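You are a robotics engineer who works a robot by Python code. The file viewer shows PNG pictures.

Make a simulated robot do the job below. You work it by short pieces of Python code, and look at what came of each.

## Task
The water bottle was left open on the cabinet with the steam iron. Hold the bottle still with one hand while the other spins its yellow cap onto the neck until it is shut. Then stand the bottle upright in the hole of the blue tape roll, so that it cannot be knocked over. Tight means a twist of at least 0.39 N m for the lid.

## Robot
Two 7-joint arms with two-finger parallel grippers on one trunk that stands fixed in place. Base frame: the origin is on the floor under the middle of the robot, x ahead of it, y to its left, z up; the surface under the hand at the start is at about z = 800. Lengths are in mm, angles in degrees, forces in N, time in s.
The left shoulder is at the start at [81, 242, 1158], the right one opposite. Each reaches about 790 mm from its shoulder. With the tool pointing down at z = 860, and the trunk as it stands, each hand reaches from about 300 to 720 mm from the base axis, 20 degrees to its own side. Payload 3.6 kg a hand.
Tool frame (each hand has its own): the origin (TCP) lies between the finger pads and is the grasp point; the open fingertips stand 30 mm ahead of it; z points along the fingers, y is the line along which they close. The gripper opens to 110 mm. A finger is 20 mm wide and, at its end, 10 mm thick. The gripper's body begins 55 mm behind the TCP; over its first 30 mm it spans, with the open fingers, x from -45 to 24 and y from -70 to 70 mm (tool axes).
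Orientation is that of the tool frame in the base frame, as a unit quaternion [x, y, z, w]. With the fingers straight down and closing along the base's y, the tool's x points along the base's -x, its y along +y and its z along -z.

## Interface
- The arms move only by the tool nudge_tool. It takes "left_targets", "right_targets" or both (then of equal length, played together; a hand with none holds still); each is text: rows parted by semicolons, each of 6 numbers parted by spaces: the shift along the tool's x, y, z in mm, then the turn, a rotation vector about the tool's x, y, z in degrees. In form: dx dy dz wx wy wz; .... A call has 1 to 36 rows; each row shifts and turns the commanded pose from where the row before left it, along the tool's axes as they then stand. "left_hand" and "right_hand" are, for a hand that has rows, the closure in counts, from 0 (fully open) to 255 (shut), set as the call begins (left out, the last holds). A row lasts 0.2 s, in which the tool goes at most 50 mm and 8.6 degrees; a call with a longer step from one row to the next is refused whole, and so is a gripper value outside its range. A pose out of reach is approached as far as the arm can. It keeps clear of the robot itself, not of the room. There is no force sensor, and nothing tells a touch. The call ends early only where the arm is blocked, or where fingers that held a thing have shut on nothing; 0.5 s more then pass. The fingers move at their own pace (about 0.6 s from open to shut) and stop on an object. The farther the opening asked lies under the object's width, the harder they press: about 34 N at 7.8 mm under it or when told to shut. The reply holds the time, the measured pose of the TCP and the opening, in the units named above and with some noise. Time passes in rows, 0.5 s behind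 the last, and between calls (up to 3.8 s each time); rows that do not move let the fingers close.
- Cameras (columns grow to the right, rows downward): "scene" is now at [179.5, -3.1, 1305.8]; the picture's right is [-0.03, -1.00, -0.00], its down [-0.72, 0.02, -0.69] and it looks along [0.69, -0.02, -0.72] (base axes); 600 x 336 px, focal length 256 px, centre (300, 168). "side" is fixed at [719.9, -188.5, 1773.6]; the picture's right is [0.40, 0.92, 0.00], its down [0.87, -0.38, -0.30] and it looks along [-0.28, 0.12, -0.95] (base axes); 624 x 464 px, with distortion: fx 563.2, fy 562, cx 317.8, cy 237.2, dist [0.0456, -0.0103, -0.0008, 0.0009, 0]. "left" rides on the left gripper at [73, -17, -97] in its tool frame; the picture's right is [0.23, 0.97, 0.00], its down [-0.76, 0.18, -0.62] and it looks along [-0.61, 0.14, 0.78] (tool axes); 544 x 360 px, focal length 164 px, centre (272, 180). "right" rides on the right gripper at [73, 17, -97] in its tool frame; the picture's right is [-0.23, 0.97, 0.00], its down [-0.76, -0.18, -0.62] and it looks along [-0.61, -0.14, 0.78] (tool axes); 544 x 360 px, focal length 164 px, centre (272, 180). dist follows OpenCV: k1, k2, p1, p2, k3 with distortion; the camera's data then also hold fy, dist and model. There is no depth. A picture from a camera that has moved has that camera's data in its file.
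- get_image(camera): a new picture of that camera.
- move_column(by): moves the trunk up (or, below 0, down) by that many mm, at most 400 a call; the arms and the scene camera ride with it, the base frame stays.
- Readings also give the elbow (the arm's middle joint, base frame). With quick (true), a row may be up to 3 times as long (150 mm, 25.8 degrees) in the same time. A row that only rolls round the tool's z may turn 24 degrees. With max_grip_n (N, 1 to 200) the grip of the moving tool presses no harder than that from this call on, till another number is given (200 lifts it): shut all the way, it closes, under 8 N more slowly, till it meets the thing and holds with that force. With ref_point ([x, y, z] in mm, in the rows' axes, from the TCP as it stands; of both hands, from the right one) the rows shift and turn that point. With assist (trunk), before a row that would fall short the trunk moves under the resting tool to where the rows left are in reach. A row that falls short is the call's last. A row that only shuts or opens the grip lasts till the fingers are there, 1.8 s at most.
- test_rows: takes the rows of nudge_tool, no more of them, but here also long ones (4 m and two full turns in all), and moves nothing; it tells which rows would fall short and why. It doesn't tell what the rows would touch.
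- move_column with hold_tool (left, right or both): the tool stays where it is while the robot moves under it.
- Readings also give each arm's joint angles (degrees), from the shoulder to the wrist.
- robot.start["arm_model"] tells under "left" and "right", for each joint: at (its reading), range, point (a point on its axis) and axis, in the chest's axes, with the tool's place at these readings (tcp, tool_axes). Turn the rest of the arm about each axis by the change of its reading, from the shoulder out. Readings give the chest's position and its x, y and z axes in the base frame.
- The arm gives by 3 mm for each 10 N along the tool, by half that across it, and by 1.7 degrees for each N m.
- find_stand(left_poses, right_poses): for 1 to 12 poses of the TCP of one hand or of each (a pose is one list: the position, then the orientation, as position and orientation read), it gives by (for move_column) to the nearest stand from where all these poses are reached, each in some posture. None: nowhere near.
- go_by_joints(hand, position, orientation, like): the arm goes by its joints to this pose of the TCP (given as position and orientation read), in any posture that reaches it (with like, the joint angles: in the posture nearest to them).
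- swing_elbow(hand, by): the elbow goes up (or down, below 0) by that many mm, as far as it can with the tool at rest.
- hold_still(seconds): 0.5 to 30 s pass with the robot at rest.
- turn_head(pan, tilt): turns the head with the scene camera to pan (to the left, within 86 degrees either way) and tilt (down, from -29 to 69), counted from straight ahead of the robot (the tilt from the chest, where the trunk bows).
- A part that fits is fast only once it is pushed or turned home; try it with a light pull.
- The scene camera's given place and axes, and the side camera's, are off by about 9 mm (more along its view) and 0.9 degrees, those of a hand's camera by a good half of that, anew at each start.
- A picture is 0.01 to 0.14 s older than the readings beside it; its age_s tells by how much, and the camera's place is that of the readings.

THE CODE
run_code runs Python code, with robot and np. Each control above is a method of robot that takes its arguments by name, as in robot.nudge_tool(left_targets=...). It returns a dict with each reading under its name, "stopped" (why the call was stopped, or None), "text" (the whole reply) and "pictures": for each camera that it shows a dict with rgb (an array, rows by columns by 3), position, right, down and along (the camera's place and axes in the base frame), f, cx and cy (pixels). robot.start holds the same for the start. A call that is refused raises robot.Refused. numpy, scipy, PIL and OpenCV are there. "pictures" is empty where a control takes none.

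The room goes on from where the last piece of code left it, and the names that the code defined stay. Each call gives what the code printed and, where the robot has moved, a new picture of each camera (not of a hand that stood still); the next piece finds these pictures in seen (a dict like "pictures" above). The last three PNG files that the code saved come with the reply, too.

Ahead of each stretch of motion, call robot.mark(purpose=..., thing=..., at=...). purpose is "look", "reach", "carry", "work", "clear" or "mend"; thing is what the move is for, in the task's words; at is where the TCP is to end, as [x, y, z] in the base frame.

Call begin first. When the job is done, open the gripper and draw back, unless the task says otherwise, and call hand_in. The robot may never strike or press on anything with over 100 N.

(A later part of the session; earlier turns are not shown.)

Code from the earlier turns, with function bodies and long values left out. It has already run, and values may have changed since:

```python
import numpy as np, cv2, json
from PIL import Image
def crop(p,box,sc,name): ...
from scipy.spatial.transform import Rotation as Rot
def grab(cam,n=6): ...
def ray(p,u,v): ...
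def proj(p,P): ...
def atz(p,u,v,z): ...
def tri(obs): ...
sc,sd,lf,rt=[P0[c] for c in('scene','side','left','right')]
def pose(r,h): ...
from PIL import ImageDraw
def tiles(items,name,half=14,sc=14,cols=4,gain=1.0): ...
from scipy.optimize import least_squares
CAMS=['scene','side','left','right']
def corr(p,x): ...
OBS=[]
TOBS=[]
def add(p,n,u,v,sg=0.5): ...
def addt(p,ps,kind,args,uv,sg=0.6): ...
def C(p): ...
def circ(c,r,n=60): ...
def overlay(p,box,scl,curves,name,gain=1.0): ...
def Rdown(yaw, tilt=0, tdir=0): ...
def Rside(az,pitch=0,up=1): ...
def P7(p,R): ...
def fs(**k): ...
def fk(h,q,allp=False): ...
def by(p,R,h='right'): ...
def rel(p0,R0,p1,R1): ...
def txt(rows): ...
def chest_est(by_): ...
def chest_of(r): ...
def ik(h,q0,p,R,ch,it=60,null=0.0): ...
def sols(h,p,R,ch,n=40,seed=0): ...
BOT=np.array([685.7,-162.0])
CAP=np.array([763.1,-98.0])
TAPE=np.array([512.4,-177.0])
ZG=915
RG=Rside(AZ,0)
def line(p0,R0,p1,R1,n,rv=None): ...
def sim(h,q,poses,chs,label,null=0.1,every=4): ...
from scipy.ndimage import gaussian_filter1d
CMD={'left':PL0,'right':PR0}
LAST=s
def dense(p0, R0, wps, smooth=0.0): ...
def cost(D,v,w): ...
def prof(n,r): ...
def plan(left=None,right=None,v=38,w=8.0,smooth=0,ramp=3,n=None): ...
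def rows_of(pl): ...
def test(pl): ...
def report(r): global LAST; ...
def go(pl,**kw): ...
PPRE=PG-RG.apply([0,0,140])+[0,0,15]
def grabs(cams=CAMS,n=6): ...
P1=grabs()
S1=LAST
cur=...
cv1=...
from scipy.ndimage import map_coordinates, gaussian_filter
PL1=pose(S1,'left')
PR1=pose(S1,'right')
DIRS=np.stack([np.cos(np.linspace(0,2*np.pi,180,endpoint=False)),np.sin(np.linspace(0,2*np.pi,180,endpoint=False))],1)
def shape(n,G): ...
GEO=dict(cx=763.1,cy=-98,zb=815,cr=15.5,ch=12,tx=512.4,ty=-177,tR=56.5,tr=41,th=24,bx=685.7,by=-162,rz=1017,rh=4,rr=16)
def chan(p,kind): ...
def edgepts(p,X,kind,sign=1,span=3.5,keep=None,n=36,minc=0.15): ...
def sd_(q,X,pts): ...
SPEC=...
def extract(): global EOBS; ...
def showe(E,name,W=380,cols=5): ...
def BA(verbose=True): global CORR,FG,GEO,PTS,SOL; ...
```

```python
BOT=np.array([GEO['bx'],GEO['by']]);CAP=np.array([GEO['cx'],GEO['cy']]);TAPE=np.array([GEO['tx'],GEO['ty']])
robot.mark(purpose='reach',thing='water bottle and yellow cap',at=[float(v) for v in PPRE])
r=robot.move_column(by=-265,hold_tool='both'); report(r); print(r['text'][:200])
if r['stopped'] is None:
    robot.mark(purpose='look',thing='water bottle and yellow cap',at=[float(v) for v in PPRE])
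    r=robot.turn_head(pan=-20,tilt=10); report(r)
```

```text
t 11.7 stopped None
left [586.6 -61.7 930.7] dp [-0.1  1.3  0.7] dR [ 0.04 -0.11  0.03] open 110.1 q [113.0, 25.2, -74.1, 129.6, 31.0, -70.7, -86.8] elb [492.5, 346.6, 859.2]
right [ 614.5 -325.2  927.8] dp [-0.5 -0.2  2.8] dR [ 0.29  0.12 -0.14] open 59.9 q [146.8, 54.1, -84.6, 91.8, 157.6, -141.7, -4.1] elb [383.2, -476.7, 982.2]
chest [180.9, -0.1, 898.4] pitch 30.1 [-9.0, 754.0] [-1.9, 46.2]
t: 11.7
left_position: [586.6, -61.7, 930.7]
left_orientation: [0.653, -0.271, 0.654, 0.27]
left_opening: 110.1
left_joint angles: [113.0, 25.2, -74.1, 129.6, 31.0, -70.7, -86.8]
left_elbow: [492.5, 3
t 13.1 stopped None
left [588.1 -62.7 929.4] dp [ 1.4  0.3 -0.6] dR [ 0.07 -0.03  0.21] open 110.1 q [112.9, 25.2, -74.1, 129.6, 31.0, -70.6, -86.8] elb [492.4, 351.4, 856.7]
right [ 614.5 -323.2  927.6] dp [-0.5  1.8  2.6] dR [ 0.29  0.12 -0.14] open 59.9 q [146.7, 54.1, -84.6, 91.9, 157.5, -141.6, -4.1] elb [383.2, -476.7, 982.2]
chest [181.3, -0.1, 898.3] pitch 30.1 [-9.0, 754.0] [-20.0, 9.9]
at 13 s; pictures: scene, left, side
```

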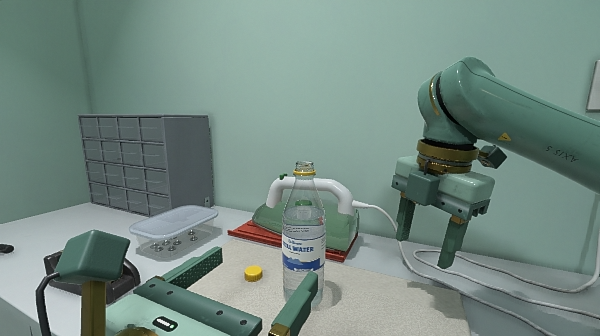

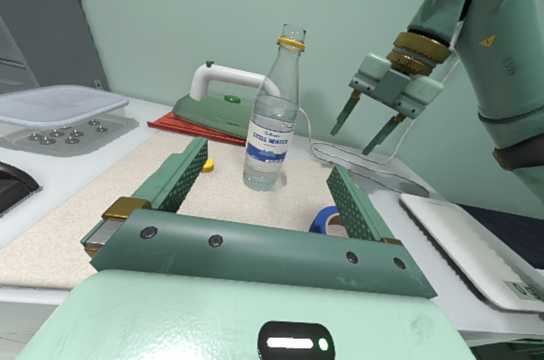

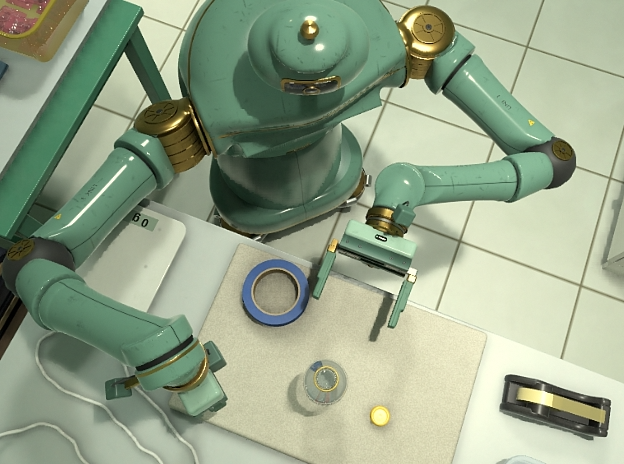

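```python
P2=grabs(); S2=LAST
print({k:P2['scene'][k] for k in('position','along','right')}, P2['left']['position'],P2['right']['position'])
SPEC[-1]=(P1['left'],'ring',lambda u,v:False)
SPEC+=[(P2['scene'],'cap',None),(P2['left'],'cap',lambda u,v:u>210 or (v>171 and u>202))]
add(P1['left'],'ringc',*cv1(196,232)); add(sd,'ringc',326.4,378.8); add(sc,'ringc',368.5,87.9)
extract();BA()
g=GEO;B=[g['bx'],g['by']]
cur=[shape('ring',g),circ([*B,1030.5],12.5),circ([*B,g['zb']],27),circ([*B,940],31),circ([*B,880],31),shape('cap',g)]
overlay(P2['scene'],(235,150,335,320),8,cur,'a.png'); overlay(P2['left'],(265,15,320,70),16,cur,'b.png')
tiles([(P2['scene'],253,272),(P2['scene'],304,170),(P2['left'],208,165)],'c.png',half=15,sc=18,cols=3)
```

```text
{'position': array([ 342. ,  -36.3, 1090. ]), 'along': array([ 0.9254, -0.3372, -0.1733]), 'right': array([-0.3423, -0.9396,  0.0002])} [ 531.7   18.1 1002.2] [ 597.7 -399.4 1022.6]
scene ('tile', 2, 0) [1.04 0.22]
left ('tile', 1, 1) [ 1.48 -1.14]
right tip (1, 55) [-1.22 -0.11]
left tip (-1, -30) [1.37 0.4 ]
right tip (1, -30) [ 1.55 -0.47]
right tip (-1, -30) [ 1.19 -0.5 ]
scene cap bias -0.09 rms 0.16 | side cap bias 0.53 rms 0.13 | left cap bias -0.24 rms 0.16 | left cap bias -0.22 rms 0.20 | scene tape bias 0.07 rms 0.16 | side tape bias 0.27 rms 0.31 | left tape bias -0.27 rms 0.23 | right tape bias -0.21 rms 0.24 | scene tin bias -0.04 rms 0.15 | side tin bias -0.19 rms 0.50 | left tin bias 0.15 rms 0.18 | right tin bias 0.02 rms 0.09 | left tape bias 0.03 rms 0.11 | left tin bias 0.27 rms 0.12 | right tape bias -0.08 rms 0.11 | side ring bias 0.02 rms 0.12 | scene ring bias -0.02 rms 0.06 | scene cap bias 0.07 rms 0.25 | left cap bias -0.07 rms 0.16 | 
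rms 0.49951275175404664
scene [-7.79 -2.53  9.66 -0.86  0.32 -0.26]
side [-4.25  1.13 -1.72 -0.25  0.18 -0.54]
left [-0.95 -4.24 -0.25  0.2   0.06  0.06]
right [ 2.57  2.34 -4.89 -0.51 -0.11  0.32]
[409.83 459.81 400.53  45.04   9.4   28.51  22.21 -63.83  25.26  46.01]
{'bA': [398.9, -201.1, 810.5], 'bB': [614.0, -408.2, 810.7], 'bC': [716.4, 127.7, 810.5], 'bD': [931.4, -81.8, 810.5], 'cabL': [1176.8, 597.4, 796.2], 'red1': [952.6, -67.4, 829.2], 'ringc': [686.4, -161.5, 1017.0], 'spot1': [378.5, -367.7, 817.2], 'spot2': [323.5, -323.7, 818.1], 'zero': [301.4, -343.9, 818.1]}
cx 764.2±0.5; cy -97.9±0.3; zb 817.9±0.4; cr 15.2±0.3; ch 11.1±0.6; tx 513.8±0.3; ty -176.5±0.3; tR 55.7±0.3; tr 41.5±0.3; th 22.5±0.5; bx 686.2±0.4; by -161.8±0.4; rz 1017.6±1.3; rh 4.0±1.0; rr 17.3±0.4
at 13 s; pictures: a.png, b.png, c.png
```

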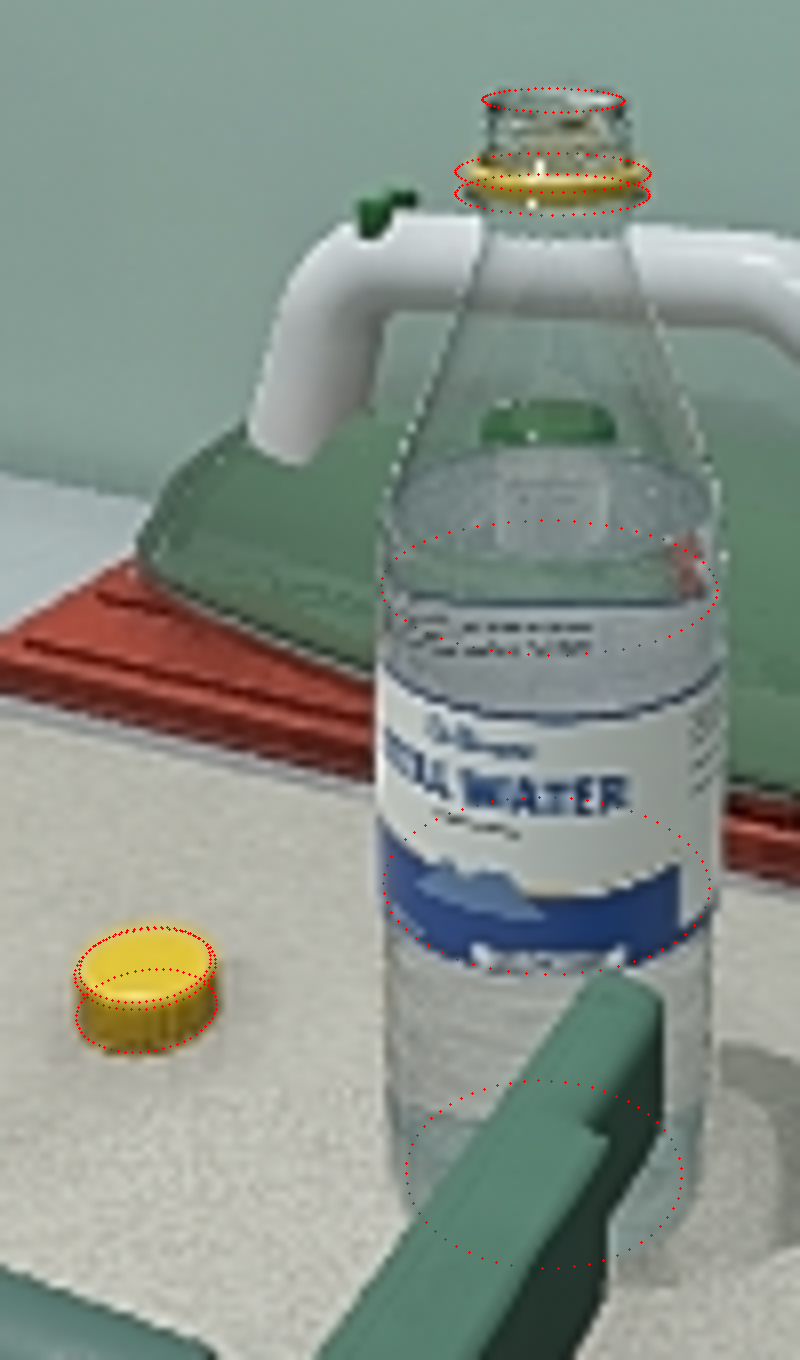

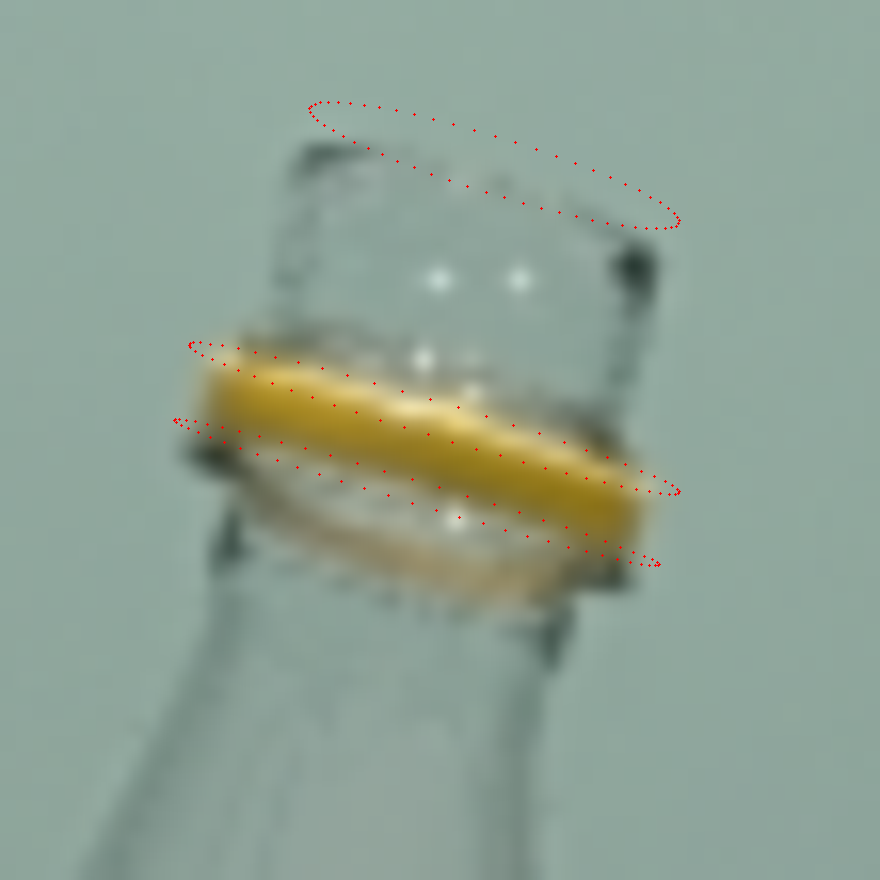

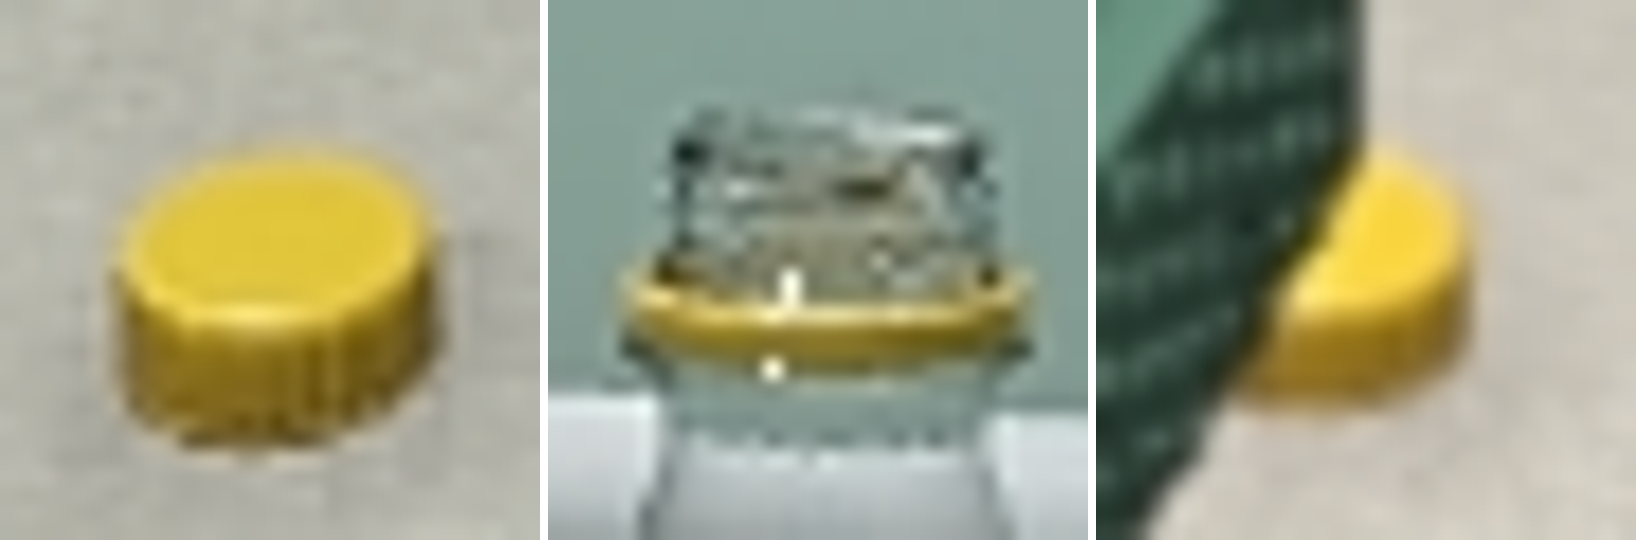

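```python
BOT=np.array([GEO['bx'],GEO['by']]);CAP=np.array([GEO['cx'],GEO['cy']]);TAPE=np.array([GEO['tx'],GEO['ty']])
PG=np.array([*BOT,ZG])
pl=plan(left=[(PG,RG)],v=28,ramp=3); test(pl)
robot.mark(purpose='reach',thing='water bottle',at=[float(v) for v in PG])
r=go(pl)
P3=grabs(['side','left','scene'],3)
p,R=pose(r,'left'); print('bottle in tool',R.inv().apply(PG-p))
overlay(P3['side'],(260,290,410,440),6,[shape('ring',GEO)],'a.png')
```

```text
9 rows: every row is in reach
t 15.8 stopped None
left [ 687.  -162.8  915.4] dp [ 0.8 -1.   0.4] dR [0.11 0.04 0.18] open 110.1 q [114.2, 7.3, -78.3, 95.9, 20.9, -51.1, -93.2] elb [509.4, 252.4, 860.0]
right [ 614.4 -323.3  927.4] dp [-0.6  1.7  2.4] dR [ 0.29  0.12 -0.14] open 59.9 q [146.6, 54.1, -84.6, 91.9, 157.5, -141.6, -4.1] elb [383.2, -476.7, 982.2]
chest [181.3, -0.2, 898.3] pitch 30.1 [-9.0, 754.0] [-20.0, 9.9]
bottle in tool [-0.40245616 -0.10593783 -1.28520251]
at 16 s; pictures: scene, left, side, a.png
```

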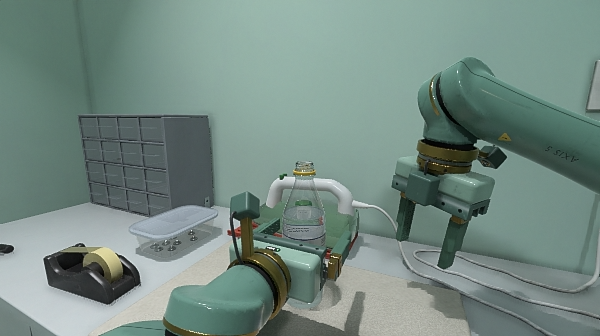

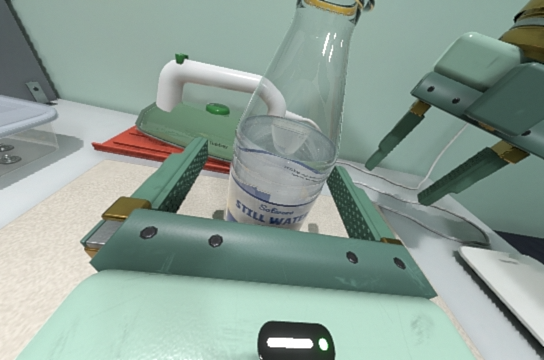

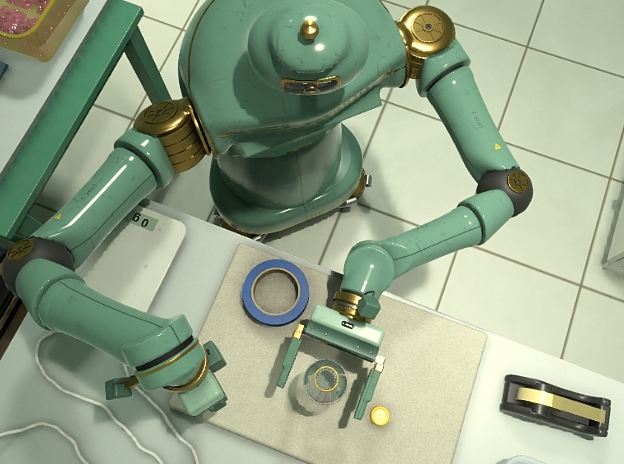

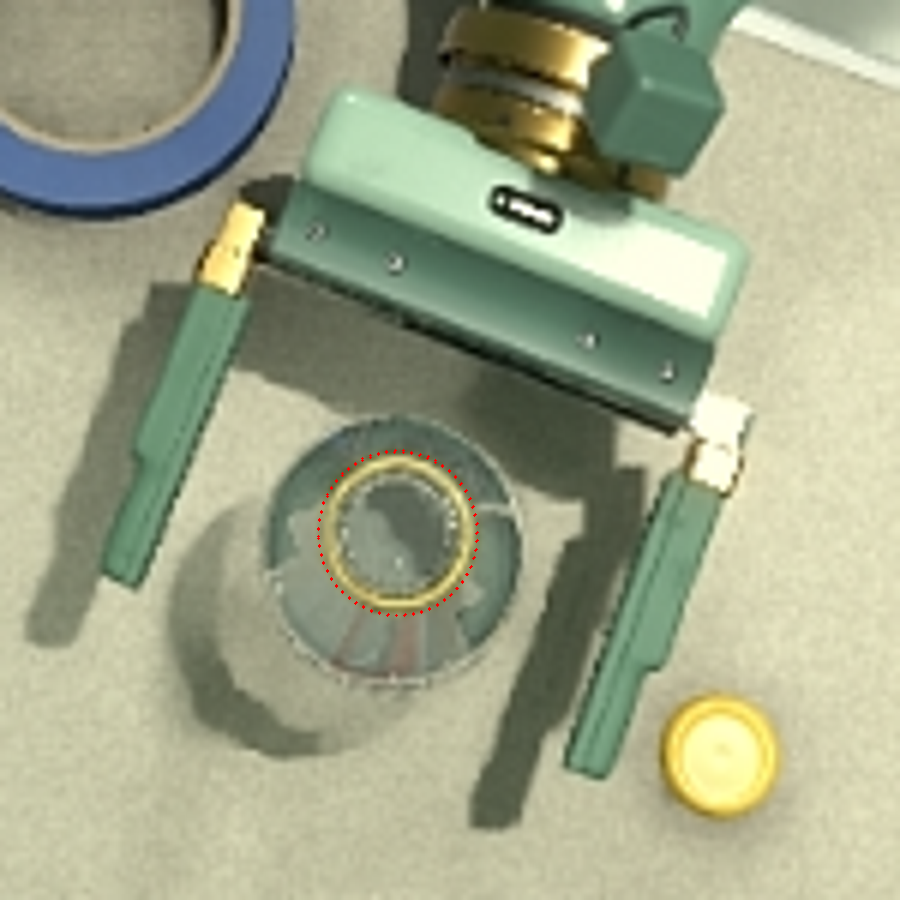

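```python
r=robot.nudge_tool(left_targets='0 0 0 0 0 0',left_hand=255,max_grip_n=30); report(r)
chN=chest_of(r)
ZB=GEO['zb']
TD=14.3
for tilt in (2,3,4):
    RC=Rdown(180+TD,tilt,TD); PC=np.array([*CAP,ZB+2.5])-RC.apply([0,0,30])
    PAB=PC+[-10*np.cos(np.radians(TD)),-10*np.sin(np.radians(TD)),25]
    pl=plan(right=[(PAB,RC),(PC,RC)]); test(pl)
    sim('right',r['right_joint angles'],pl['right'],chN,'tilt %d'%tilt)
```

```text
t 17.5 stopped None
left [ 685.8 -162.   915.4] dp [-0.4 -0.2  0.4] dR [0.03 0.07 0.1 ] open 60.9 q [114.2, 7.4, -78.3, 96.1, 21.0, -51.3, -93.1] elb [509.4, 252.4, 860.0]
right [ 614.2 -323.3  927.5] dp [-0.8  1.7  2.5] dR [ 0.29  0.12 -0.14] open 59.9 q [146.6, 54.1, -84.6, 91.9, 157.5, -141.6, -4.1] elb [383.2, -476.7, 982.2]
chest [181.1, -0.2, 898.3] pitch 30.1 [-9.0, 754.0] [-20.0, 9.9]
16 rows: every row is in reach
tilt 2
   [ 643. -279.  915.] [ 144.   46.  -85.   87.  153. -136.  -25.] err 0.0 elb [ 414. -447.  986.]
   [ 688. -206.  899.] [ 138.   32.  -82.   74.  149. -135.  -55.] err 0.0 elb [ 464. -381.  980.]
   [ 734. -133.  883.] [ 134.   13.  -77.   51.  142. -138.  -89.] err 0.0 elb [ 498. -284.  969.]
   [763. -98. 850.] [ 131.   -1.  -70.   28.  128. -135. -115.] err 0.0 elb [ 502. -209.  955.]
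16 rows: every row is in reach
tilt 3
   [ 643. -279.  915.] [ 144.   46.  -85.   87.  153. -136.  -25.] err 0.0 elb [ 413. -448.  985.]
   [ 688. -206.  899.] [ 138.   32.  -81.   74.  148. -135.  -55.] err 0.0 elb [ 463. -382.  979.]
   [ 733. -133.  882.] [ 134.   14.  -77.   52.  141. -138.  -89.] err 0.0 elb [ 498. -288.  968.]
   [763. -98. 850.] [ 130.    1.  -70.   32.  128. -135. -113.] err 0.0 elb [ 504. -219.  952.]
16 rows: every row is in reach
tilt 4
   [ 643. -279.  915.] [ 144.   46.  -85.   88.  152. -136.  -25.] err 0.0 elb [ 413. -448.  985.]
   [ 688. -206.  899.] [ 138.   32.  -81.   75.  147. -135.  -55.] err 0.0 elb [ 463. -383.  978.]
   [ 733. -133.  882.] [ 133.   14.  -76.   54.  140. -137.  -89.] err 0.0 elb [ 497. -292.  966.]
   [762. -98. 850.] [ 130.    3.  -71.   36.  127. -134. -112.] err 0.0 elb [ 505. -228.  950.]
at 18 s; pictures: scene, left, side
```

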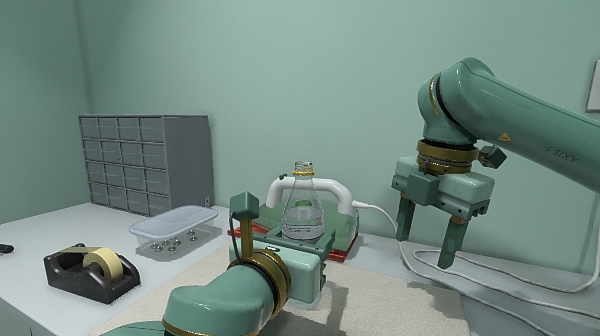

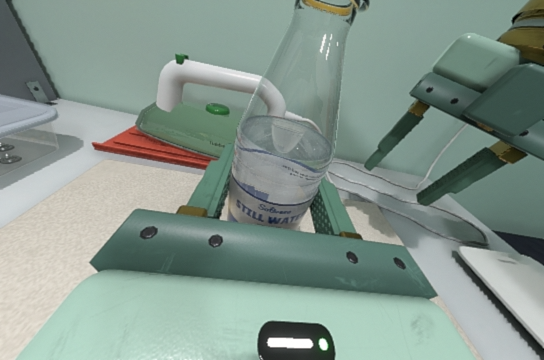

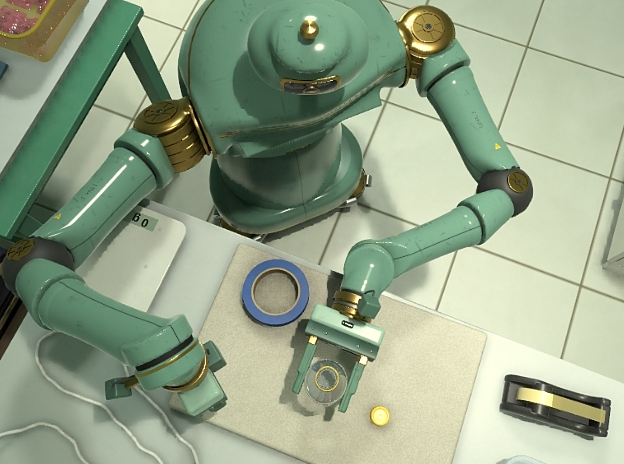

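```python
P4=grabs(['left','side'],4)
PA=np.array([618,-12,932.]);RA=Rside(-50)
pl=plan(left=[(PG+[-2,3,17],RG),(PA,RA)],v=20,smooth=6,ramp=3); test(pl)
robot.mark(purpose='carry',thing='water bottle',at=[float(v) for v in PA])
r=go(pl)
```

```text
12 rows: every row is in reach
t 20.4 stopped None
left [618.9 -11.5 931.7] dp [ 0.9  0.5 -0.3] dR [ 0.04 -0.29  0.31] open 60.9 q [115.7, 38.6, -75.7, 127.3, 30.0, -46.9, -95.4] elb [461.1, 413.2, 873.1]
right [ 614.8 -323.2  927.2] dp [-0.2  1.8  2.2] dR [ 0.29  0.12 -0.14] open 59.9 q [146.6, 54.1, -84.6, 91.9, 157.5, -141.6, -4.1] elb [383.2, -476.7, 982.2]
chest [182.4, -0.4, 898.0] pitch 30.2 [-9.0, 754.0] [-20.0, 9.9]
at 20 s; pictures: scene, left, side
```

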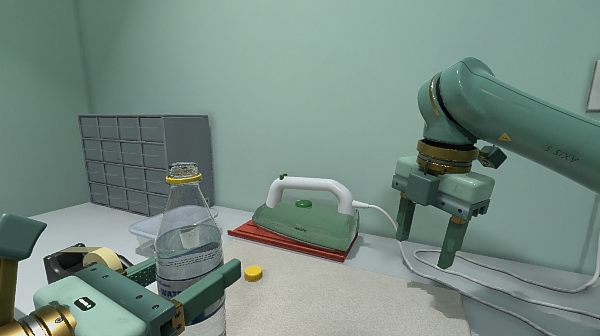

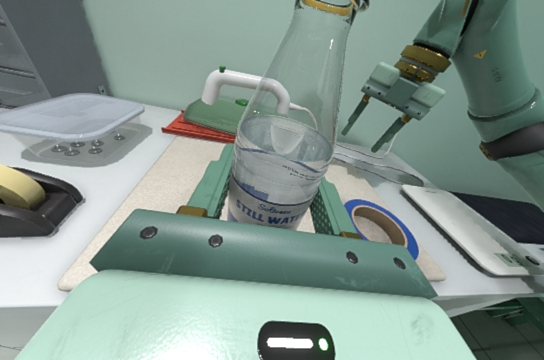

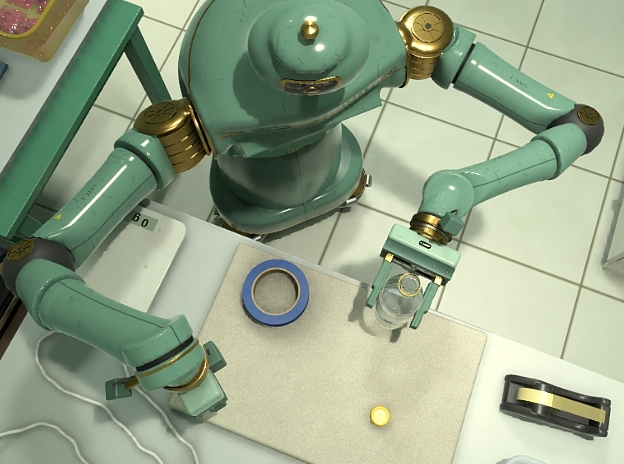

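```python
RC=Rdown(180+TD,2.5,TD); PC=np.array([*CAP,ZB+2.0])-RC.apply([0,0,30])
ud=np.array([np.cos(np.radians(TD)),np.sin(np.radians(TD)),0])
PAB=PC-6*ud+[0,0,20]
pl=plan(right=[(PAB,RC)],w=8.4,ramp=3); test(pl)
robot.mark(purpose='reach',thing='yellow cap',at=[float(v) for v in PC])
r=go(pl)
P5=grabs(); S5=r
def fing(r,h,hw=None):
    p,R=pose(r,h); hw=hw or r[h+'_opening']/2
    return np.vstack([p+R.apply(np.stack([np.linspace(-9.4,9.4,8),np.full(8,sy*hw),np.full(8,FG[1])],1)) for sy in(-1,1)])
cur=[shape('cap',GEO),fing(r,'right')]
def ov(p,X,half,scl,cur,name,gain=1.2):
    u,v=proj(C(p),X)[0].round().astype(int); overlay(p,(u-half,v-half,u+half,v+half),scl,cur,name,gain)
ov(P5['right'],[*CAP,825],60,8,cur,'a.png');ov(P5['scene'],[*CAP,835],35,14,cur,'b.png');ov(P5['left'],[*CAP,835],35,14,cur,'c.png')
```

```text
15 rows: every row is in reach
t 24.0 stopped None
left [618.4 -10.8 933.8] dp [0.4 1.2 1.8] dR [-0.07  0.03  0.06] open 60.9 q [116.3, 38.9, -75.7, 127.3, 30.6, -46.4, -95.7] elb [459.9, 414.2, 876.0]
right [756.6 -97.5 871.4] dp [-0.5  2.2  1.5] dR [ 0.03 -0.04  0.18] open 59.9 q [130.7, -0.7, -61.3, 31.3, 126.9, -144.3, -107.0] elb [503.5, -215.5, 954.9]
chest [182.0, -0.1, 896.0] pitch 30.3 [-9.0, 754.0] [-20.0, 9.9]
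at 24 s; pictures: scene, right, left, side, a.png, b.png, c.png
```

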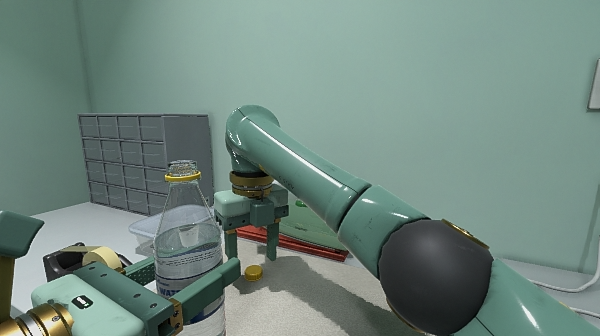

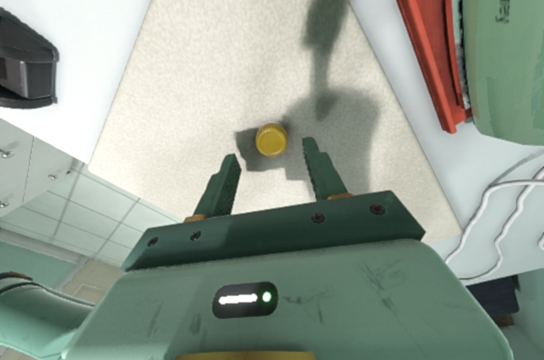

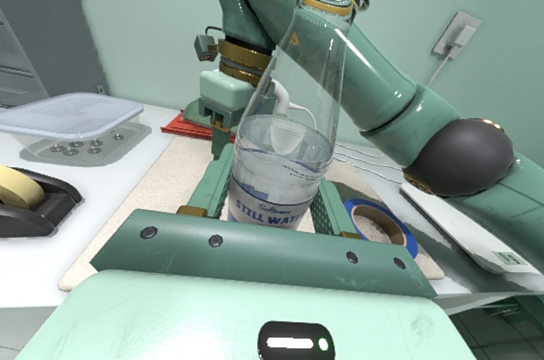

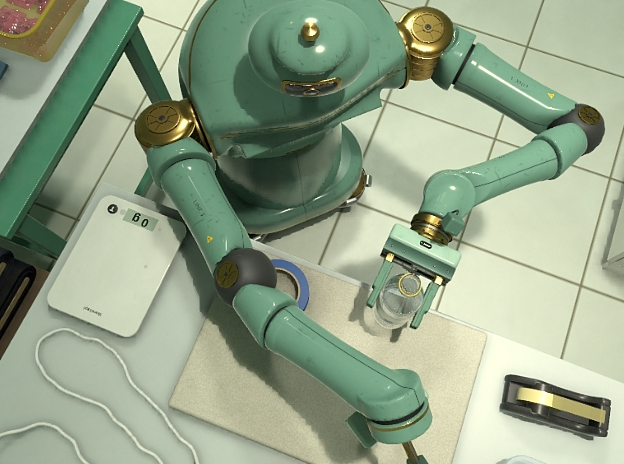

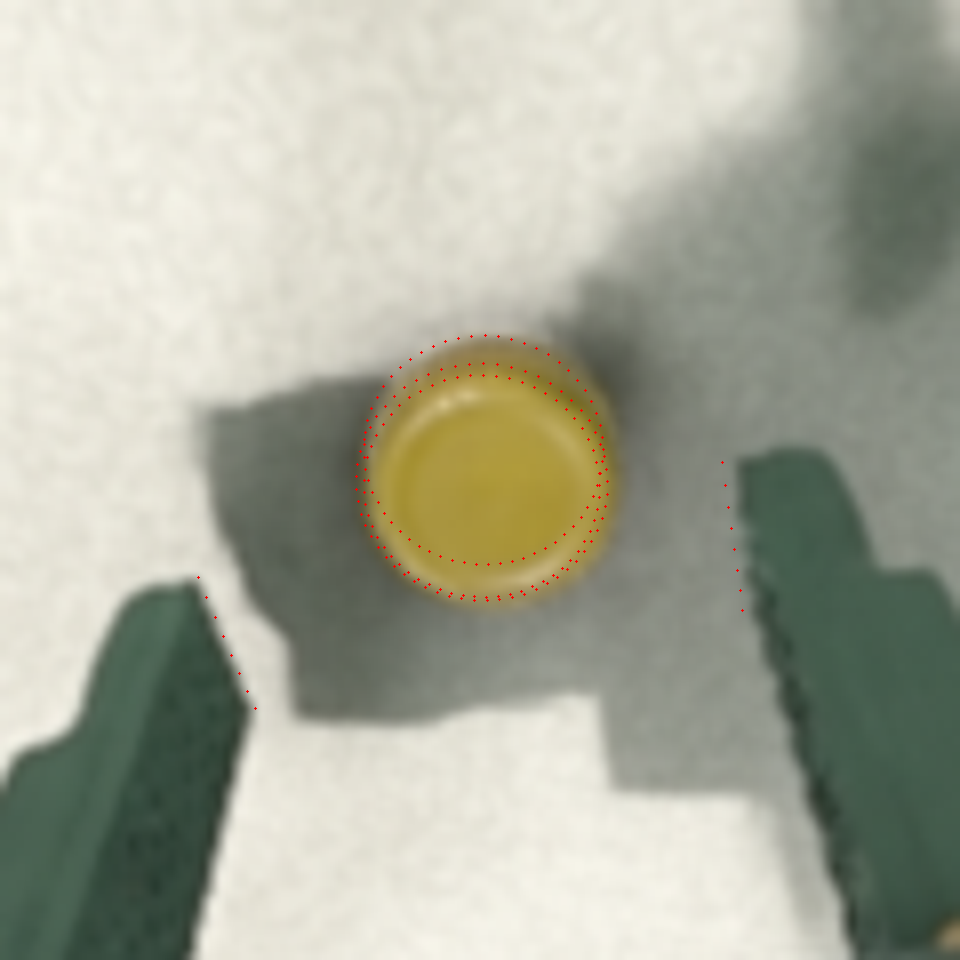

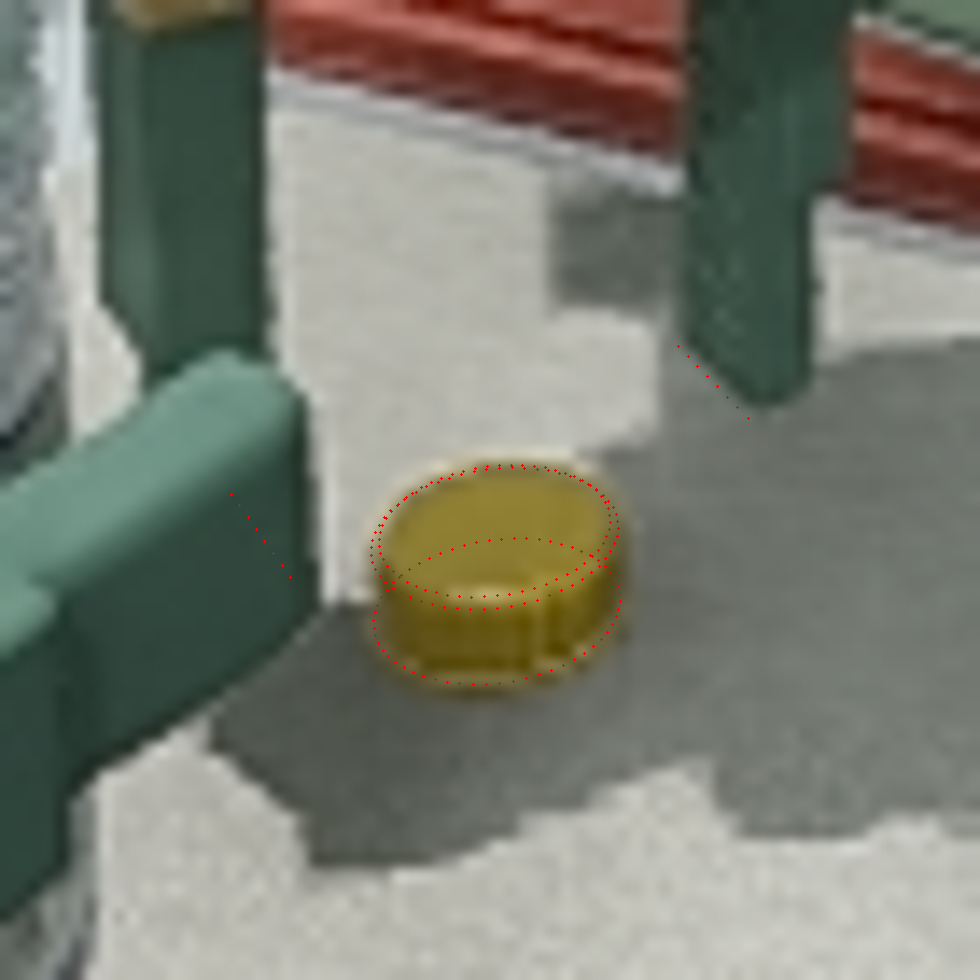

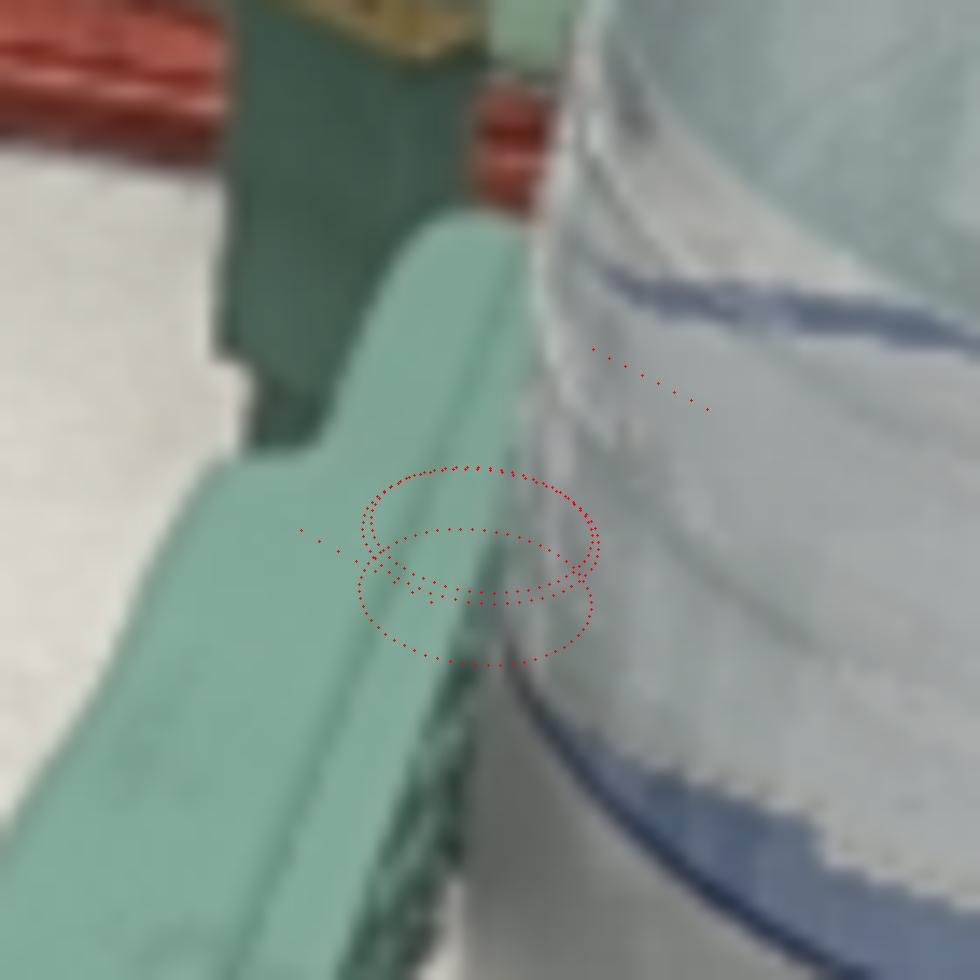

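```python
CMD['right']=(CMD['right'][0]+[-0.5,2.0,1.9],Rot.from_rotvec(np.radians([0.15,0.04,0]))*CMD['right'][1])
PC=np.array([*CAP,ZB+1.7])+[0,-0.3,0]-RC.apply([0,0,30])
pl=plan(right=[(PC,RC)],v=8,ramp=2); test(pl)
r=go(pl)
P6=grabs(['right','scene']); S6=r
cur=[shape('cap',GEO),fing(r,'right')]
ov(P6['right'],[*CAP,825],60,8,cur,'a.png');ov(P6['scene'],[*CAP,830],35,14,cur,'b.png',1.5)
```

```text
5 rows: every row is in reach
t 25.6 stopped None
left [618.3 -10.8 933.8] dp [0.3 1.2 1.8] dR [-0.07  0.03  0.06] open 60.9 q [116.3, 38.9, -75.7, 127.3, 30.6, -46.4, -95.7] elb [459.9, 414.2, 876.0]
right [764.  -98.9 849.6] dp [ 1.1 -0.4  0. ] dR [ 0.16 -0.14  0.18] open 59.9 q [128.3, -0.6, -60.9, 31.4, 122.3, -140.4, -110.4] elb [504.3, -213.8, 944.3]
chest [182.0, -0.2, 896.0] pitch 30.3 [-9.0, 754.0] [-20.0, 9.9]
at 26 s; pictures: scene, right, left, side, a.png, b.png
```

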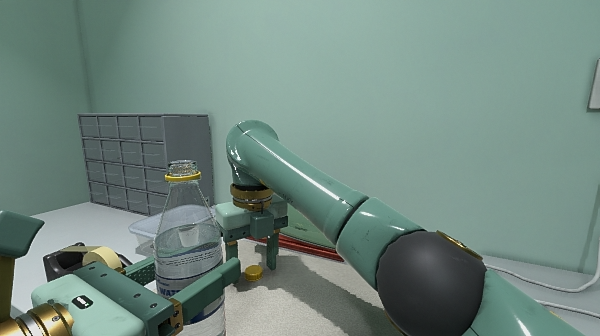

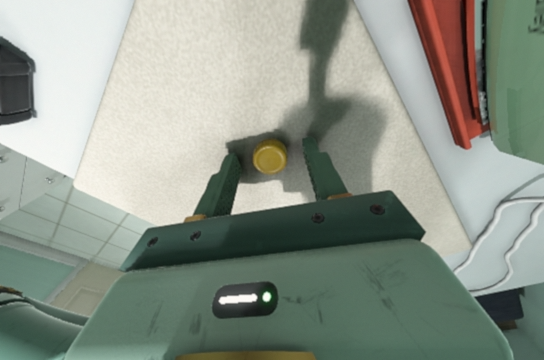

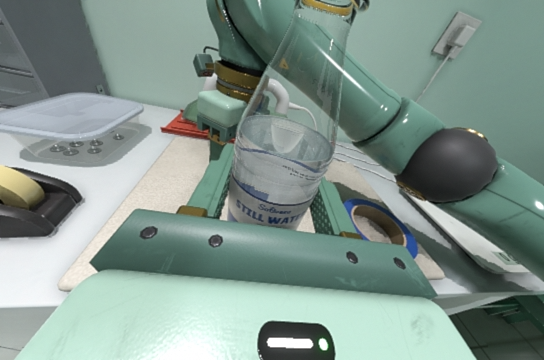

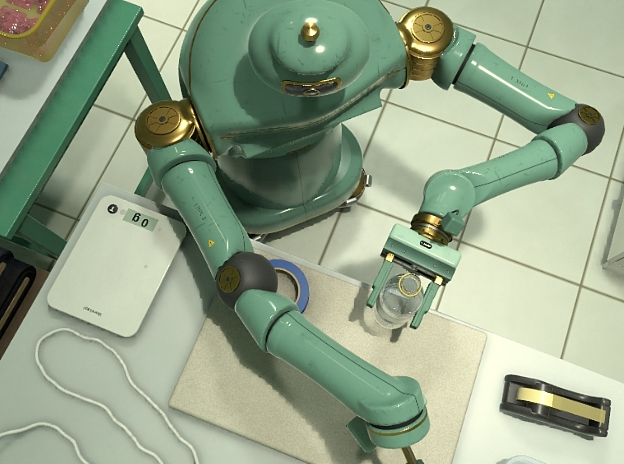

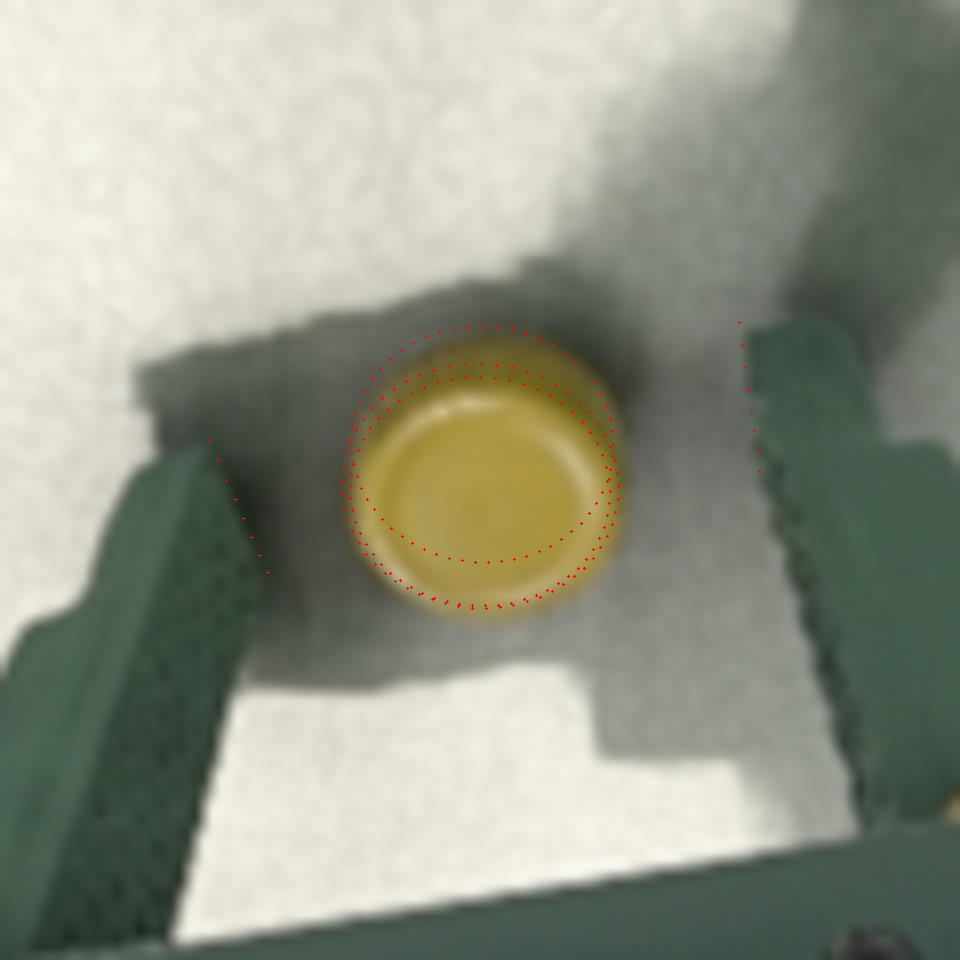

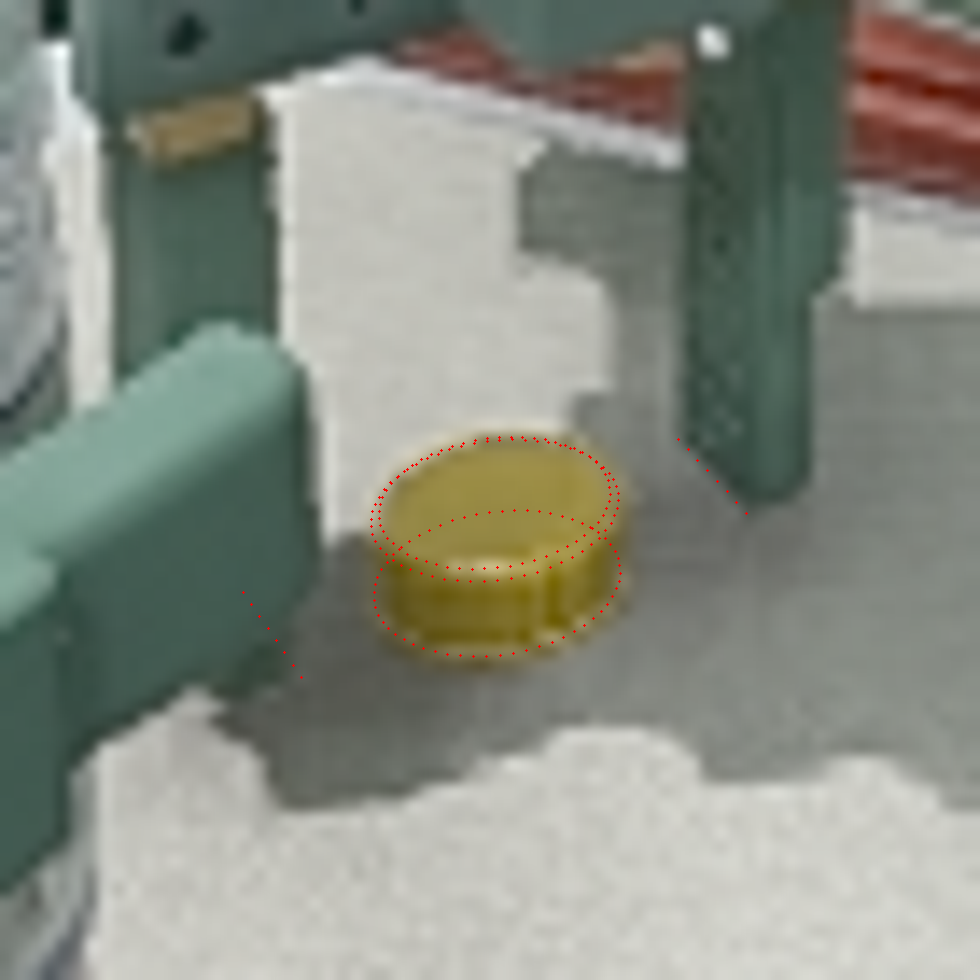

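```python
r=robot.nudge_tool(right_targets='0 0 0 0 0 0',right_hand=255,max_grip_n=40); report(r)
P7=grabs(['right','scene']); S7=r
cur=[shape('cap',GEO),fing(r,'right')]
ov(P7['right'],[*CAP,825],45,10,cur,'a.png');ov(P7['scene'],[*CAP,830],35,14,cur,'b.png',1.5)
chN=chest_of(r)
def chest_est(by_):
    p=np.radians(9.91-by_*20.3/265); return np.array([361*np.sin(p),-0.3,1161.4+by_]),Rot.from_rotvec([0,p,0]).as_matrix()
RZ=lambda a: Rot.from_euler('z',a,degrees=True)
PB=np.array([670,-150,925.]);RB=RZ(25)*RC
pl=plan(right=[(PC-8*ud+[0,0,25],RC),(PB,RB)],smooth=8,v=30); test(pl)
q=sim('right',r['right_joint angles'],pl['right'],chN,'back')
for top in(-100,-50):
    q2=sim('right',q,line(PB,RB,PB+[0,0,265+top],RB,8),[chest_est(b) for b in np.linspace(-265,top,9)[1:]],'R trunk')
    q2=sim('right',q2,line(PB+[0,0,265+top],RB,[595,-70,1075],RZ(80)*RC,8),chest_est(top),'R neck')
    sim('left',r['left_joint angles'],[(PA,RA)]*8,[chest_est(b) for b in np.linspace(-265,top,9)[1:]],'L trunk')
```

```text
t 27.2 stopped None
left [618.4 -10.8 933.8] dp [0.4 1.2 1.8] dR [ 0.    0.   -0.01] open 60.9 q [116.3, 38.9, -75.7, 127.3, 30.6, -46.4, -95.7] elb [459.9, 414.2, 876.0]
right [762.4 -97.7 851. ] dp [-0.5  0.8  1.4] dR [0.25 0.11 0.07] open 30.4 q [128.4, -0.6, -60.8, 31.3, 122.8, -140.9, -110.0] elb [504.3, -213.8, 944.3]
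chest [182.0, -0.1, 896.0] pitch 30.3 [-9.0, 754.0] [-20.0, 9.9]
8 rows: every row is in reach
back
   [ 722. -120.  894.] [ 132.   11.  -69.   52.  145. -149. -101.] err 0.0 elb [ 501. -276.  962.]
   [ 670. -150.  925.] [ 142.   24.  -81.   70.  159. -142. -113.] err 0.0 elb [ 474. -341.  999.]
R trunk
   [ 670. -150. 1008.] [ 136.   18.  -84.   57.  155. -140. -123.] err 0.0 elb [ 447. -312. 1087.]
   [ 670. -150. 1090.] [ 127.    9.  -81.   37.  149. -143. -133.] err 0.0 elb [ 420. -263. 1167.]
R neck
   [ 632. -110. 1082.] [ 125.   13.  -76.   54.  153. -145. -144.] err 0.0 elb [ 422. -282. 1155.]
   [ 595.  -70. 1075.] [ 123.   12.  -73.   65.  156. -147. -158.] err 0.0 elb [ 426. -280. 1145.]
L trunk
   [618. -12. 932.] [ 97.  38. -78. 120.  11. -36. -96.] err 0.0 elb [418. 410. 899.]
   [618. -12. 932.] [ 78.  34. -76. 107.  -9. -23. -95.] err 0.0 elb [369. 394. 926.]
R trunk
   [ 670. -150. 1032.] [ 133.   16.  -84.   52.  154. -141. -126.] err 0.0 elb [ 439. -300. 1111.]
   [ 670. -150. 1140.] [ 124.   -7.  -19.    4.   77. -140. -156.] err 14.1 elb [ 384. -195. 1240.]
R neck
   [ 661. -140. 1132.] [ 124.   -9.  -18.    2.   79. -142. -159.] err 2.1 elb [ 383. -185. 1240.]
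   [ 651. -130. 1124.] [ 124.  -10.  -20.    2.   82. -143. -165.] err 9.7 elb [ 383. -178. 1237.]
   [ 642. -120. 1116.] [ 123.  -11.  -23.    2.   86. -144. -170.] err 17.0 elb [ 383. -171. 1233.]
   [ 632. -110. 1108.] [ 123.  -12.  -17.    2.   83. -147. -172.] err 22.5 elb [ 382. -166. 1232.]
   [ 623. -100. 1099.] [ 123.  -14.  -29.    2.  100. -152. -172.] err 28.3 elb [ 380. -155. 1228.]
   [ 614.  -90. 1091.] [ 122.  -15.  -11.    2.   88. -158. -172.] err 34.9 elb [ 379. -155. 1230.]
   [ 604.  -80. 1083.] [ 122.  -16.  -20.    2.  103. -164. -172.] err 41.7 elb [ 377. -144. 1227.]
   [ 595.  -70. 1075.] [ 122.  -19.  -26.    2.  110. -164. -172.] err 51.4 elb [ 374. -130. 1222.]
L trunk
   [618. -12. 932.] [ 91.  37. -78. 117.   5. -32. -96.] err 0.0 elb [404. 407. 908.]
   [618. -12. 932.] [ 66.  30. -71.  97. -21. -13. -95.] err 0.0 elb [334. 373. 940.]
at 27 s; pictures: scene, right, left, side, a.png, b.png
```

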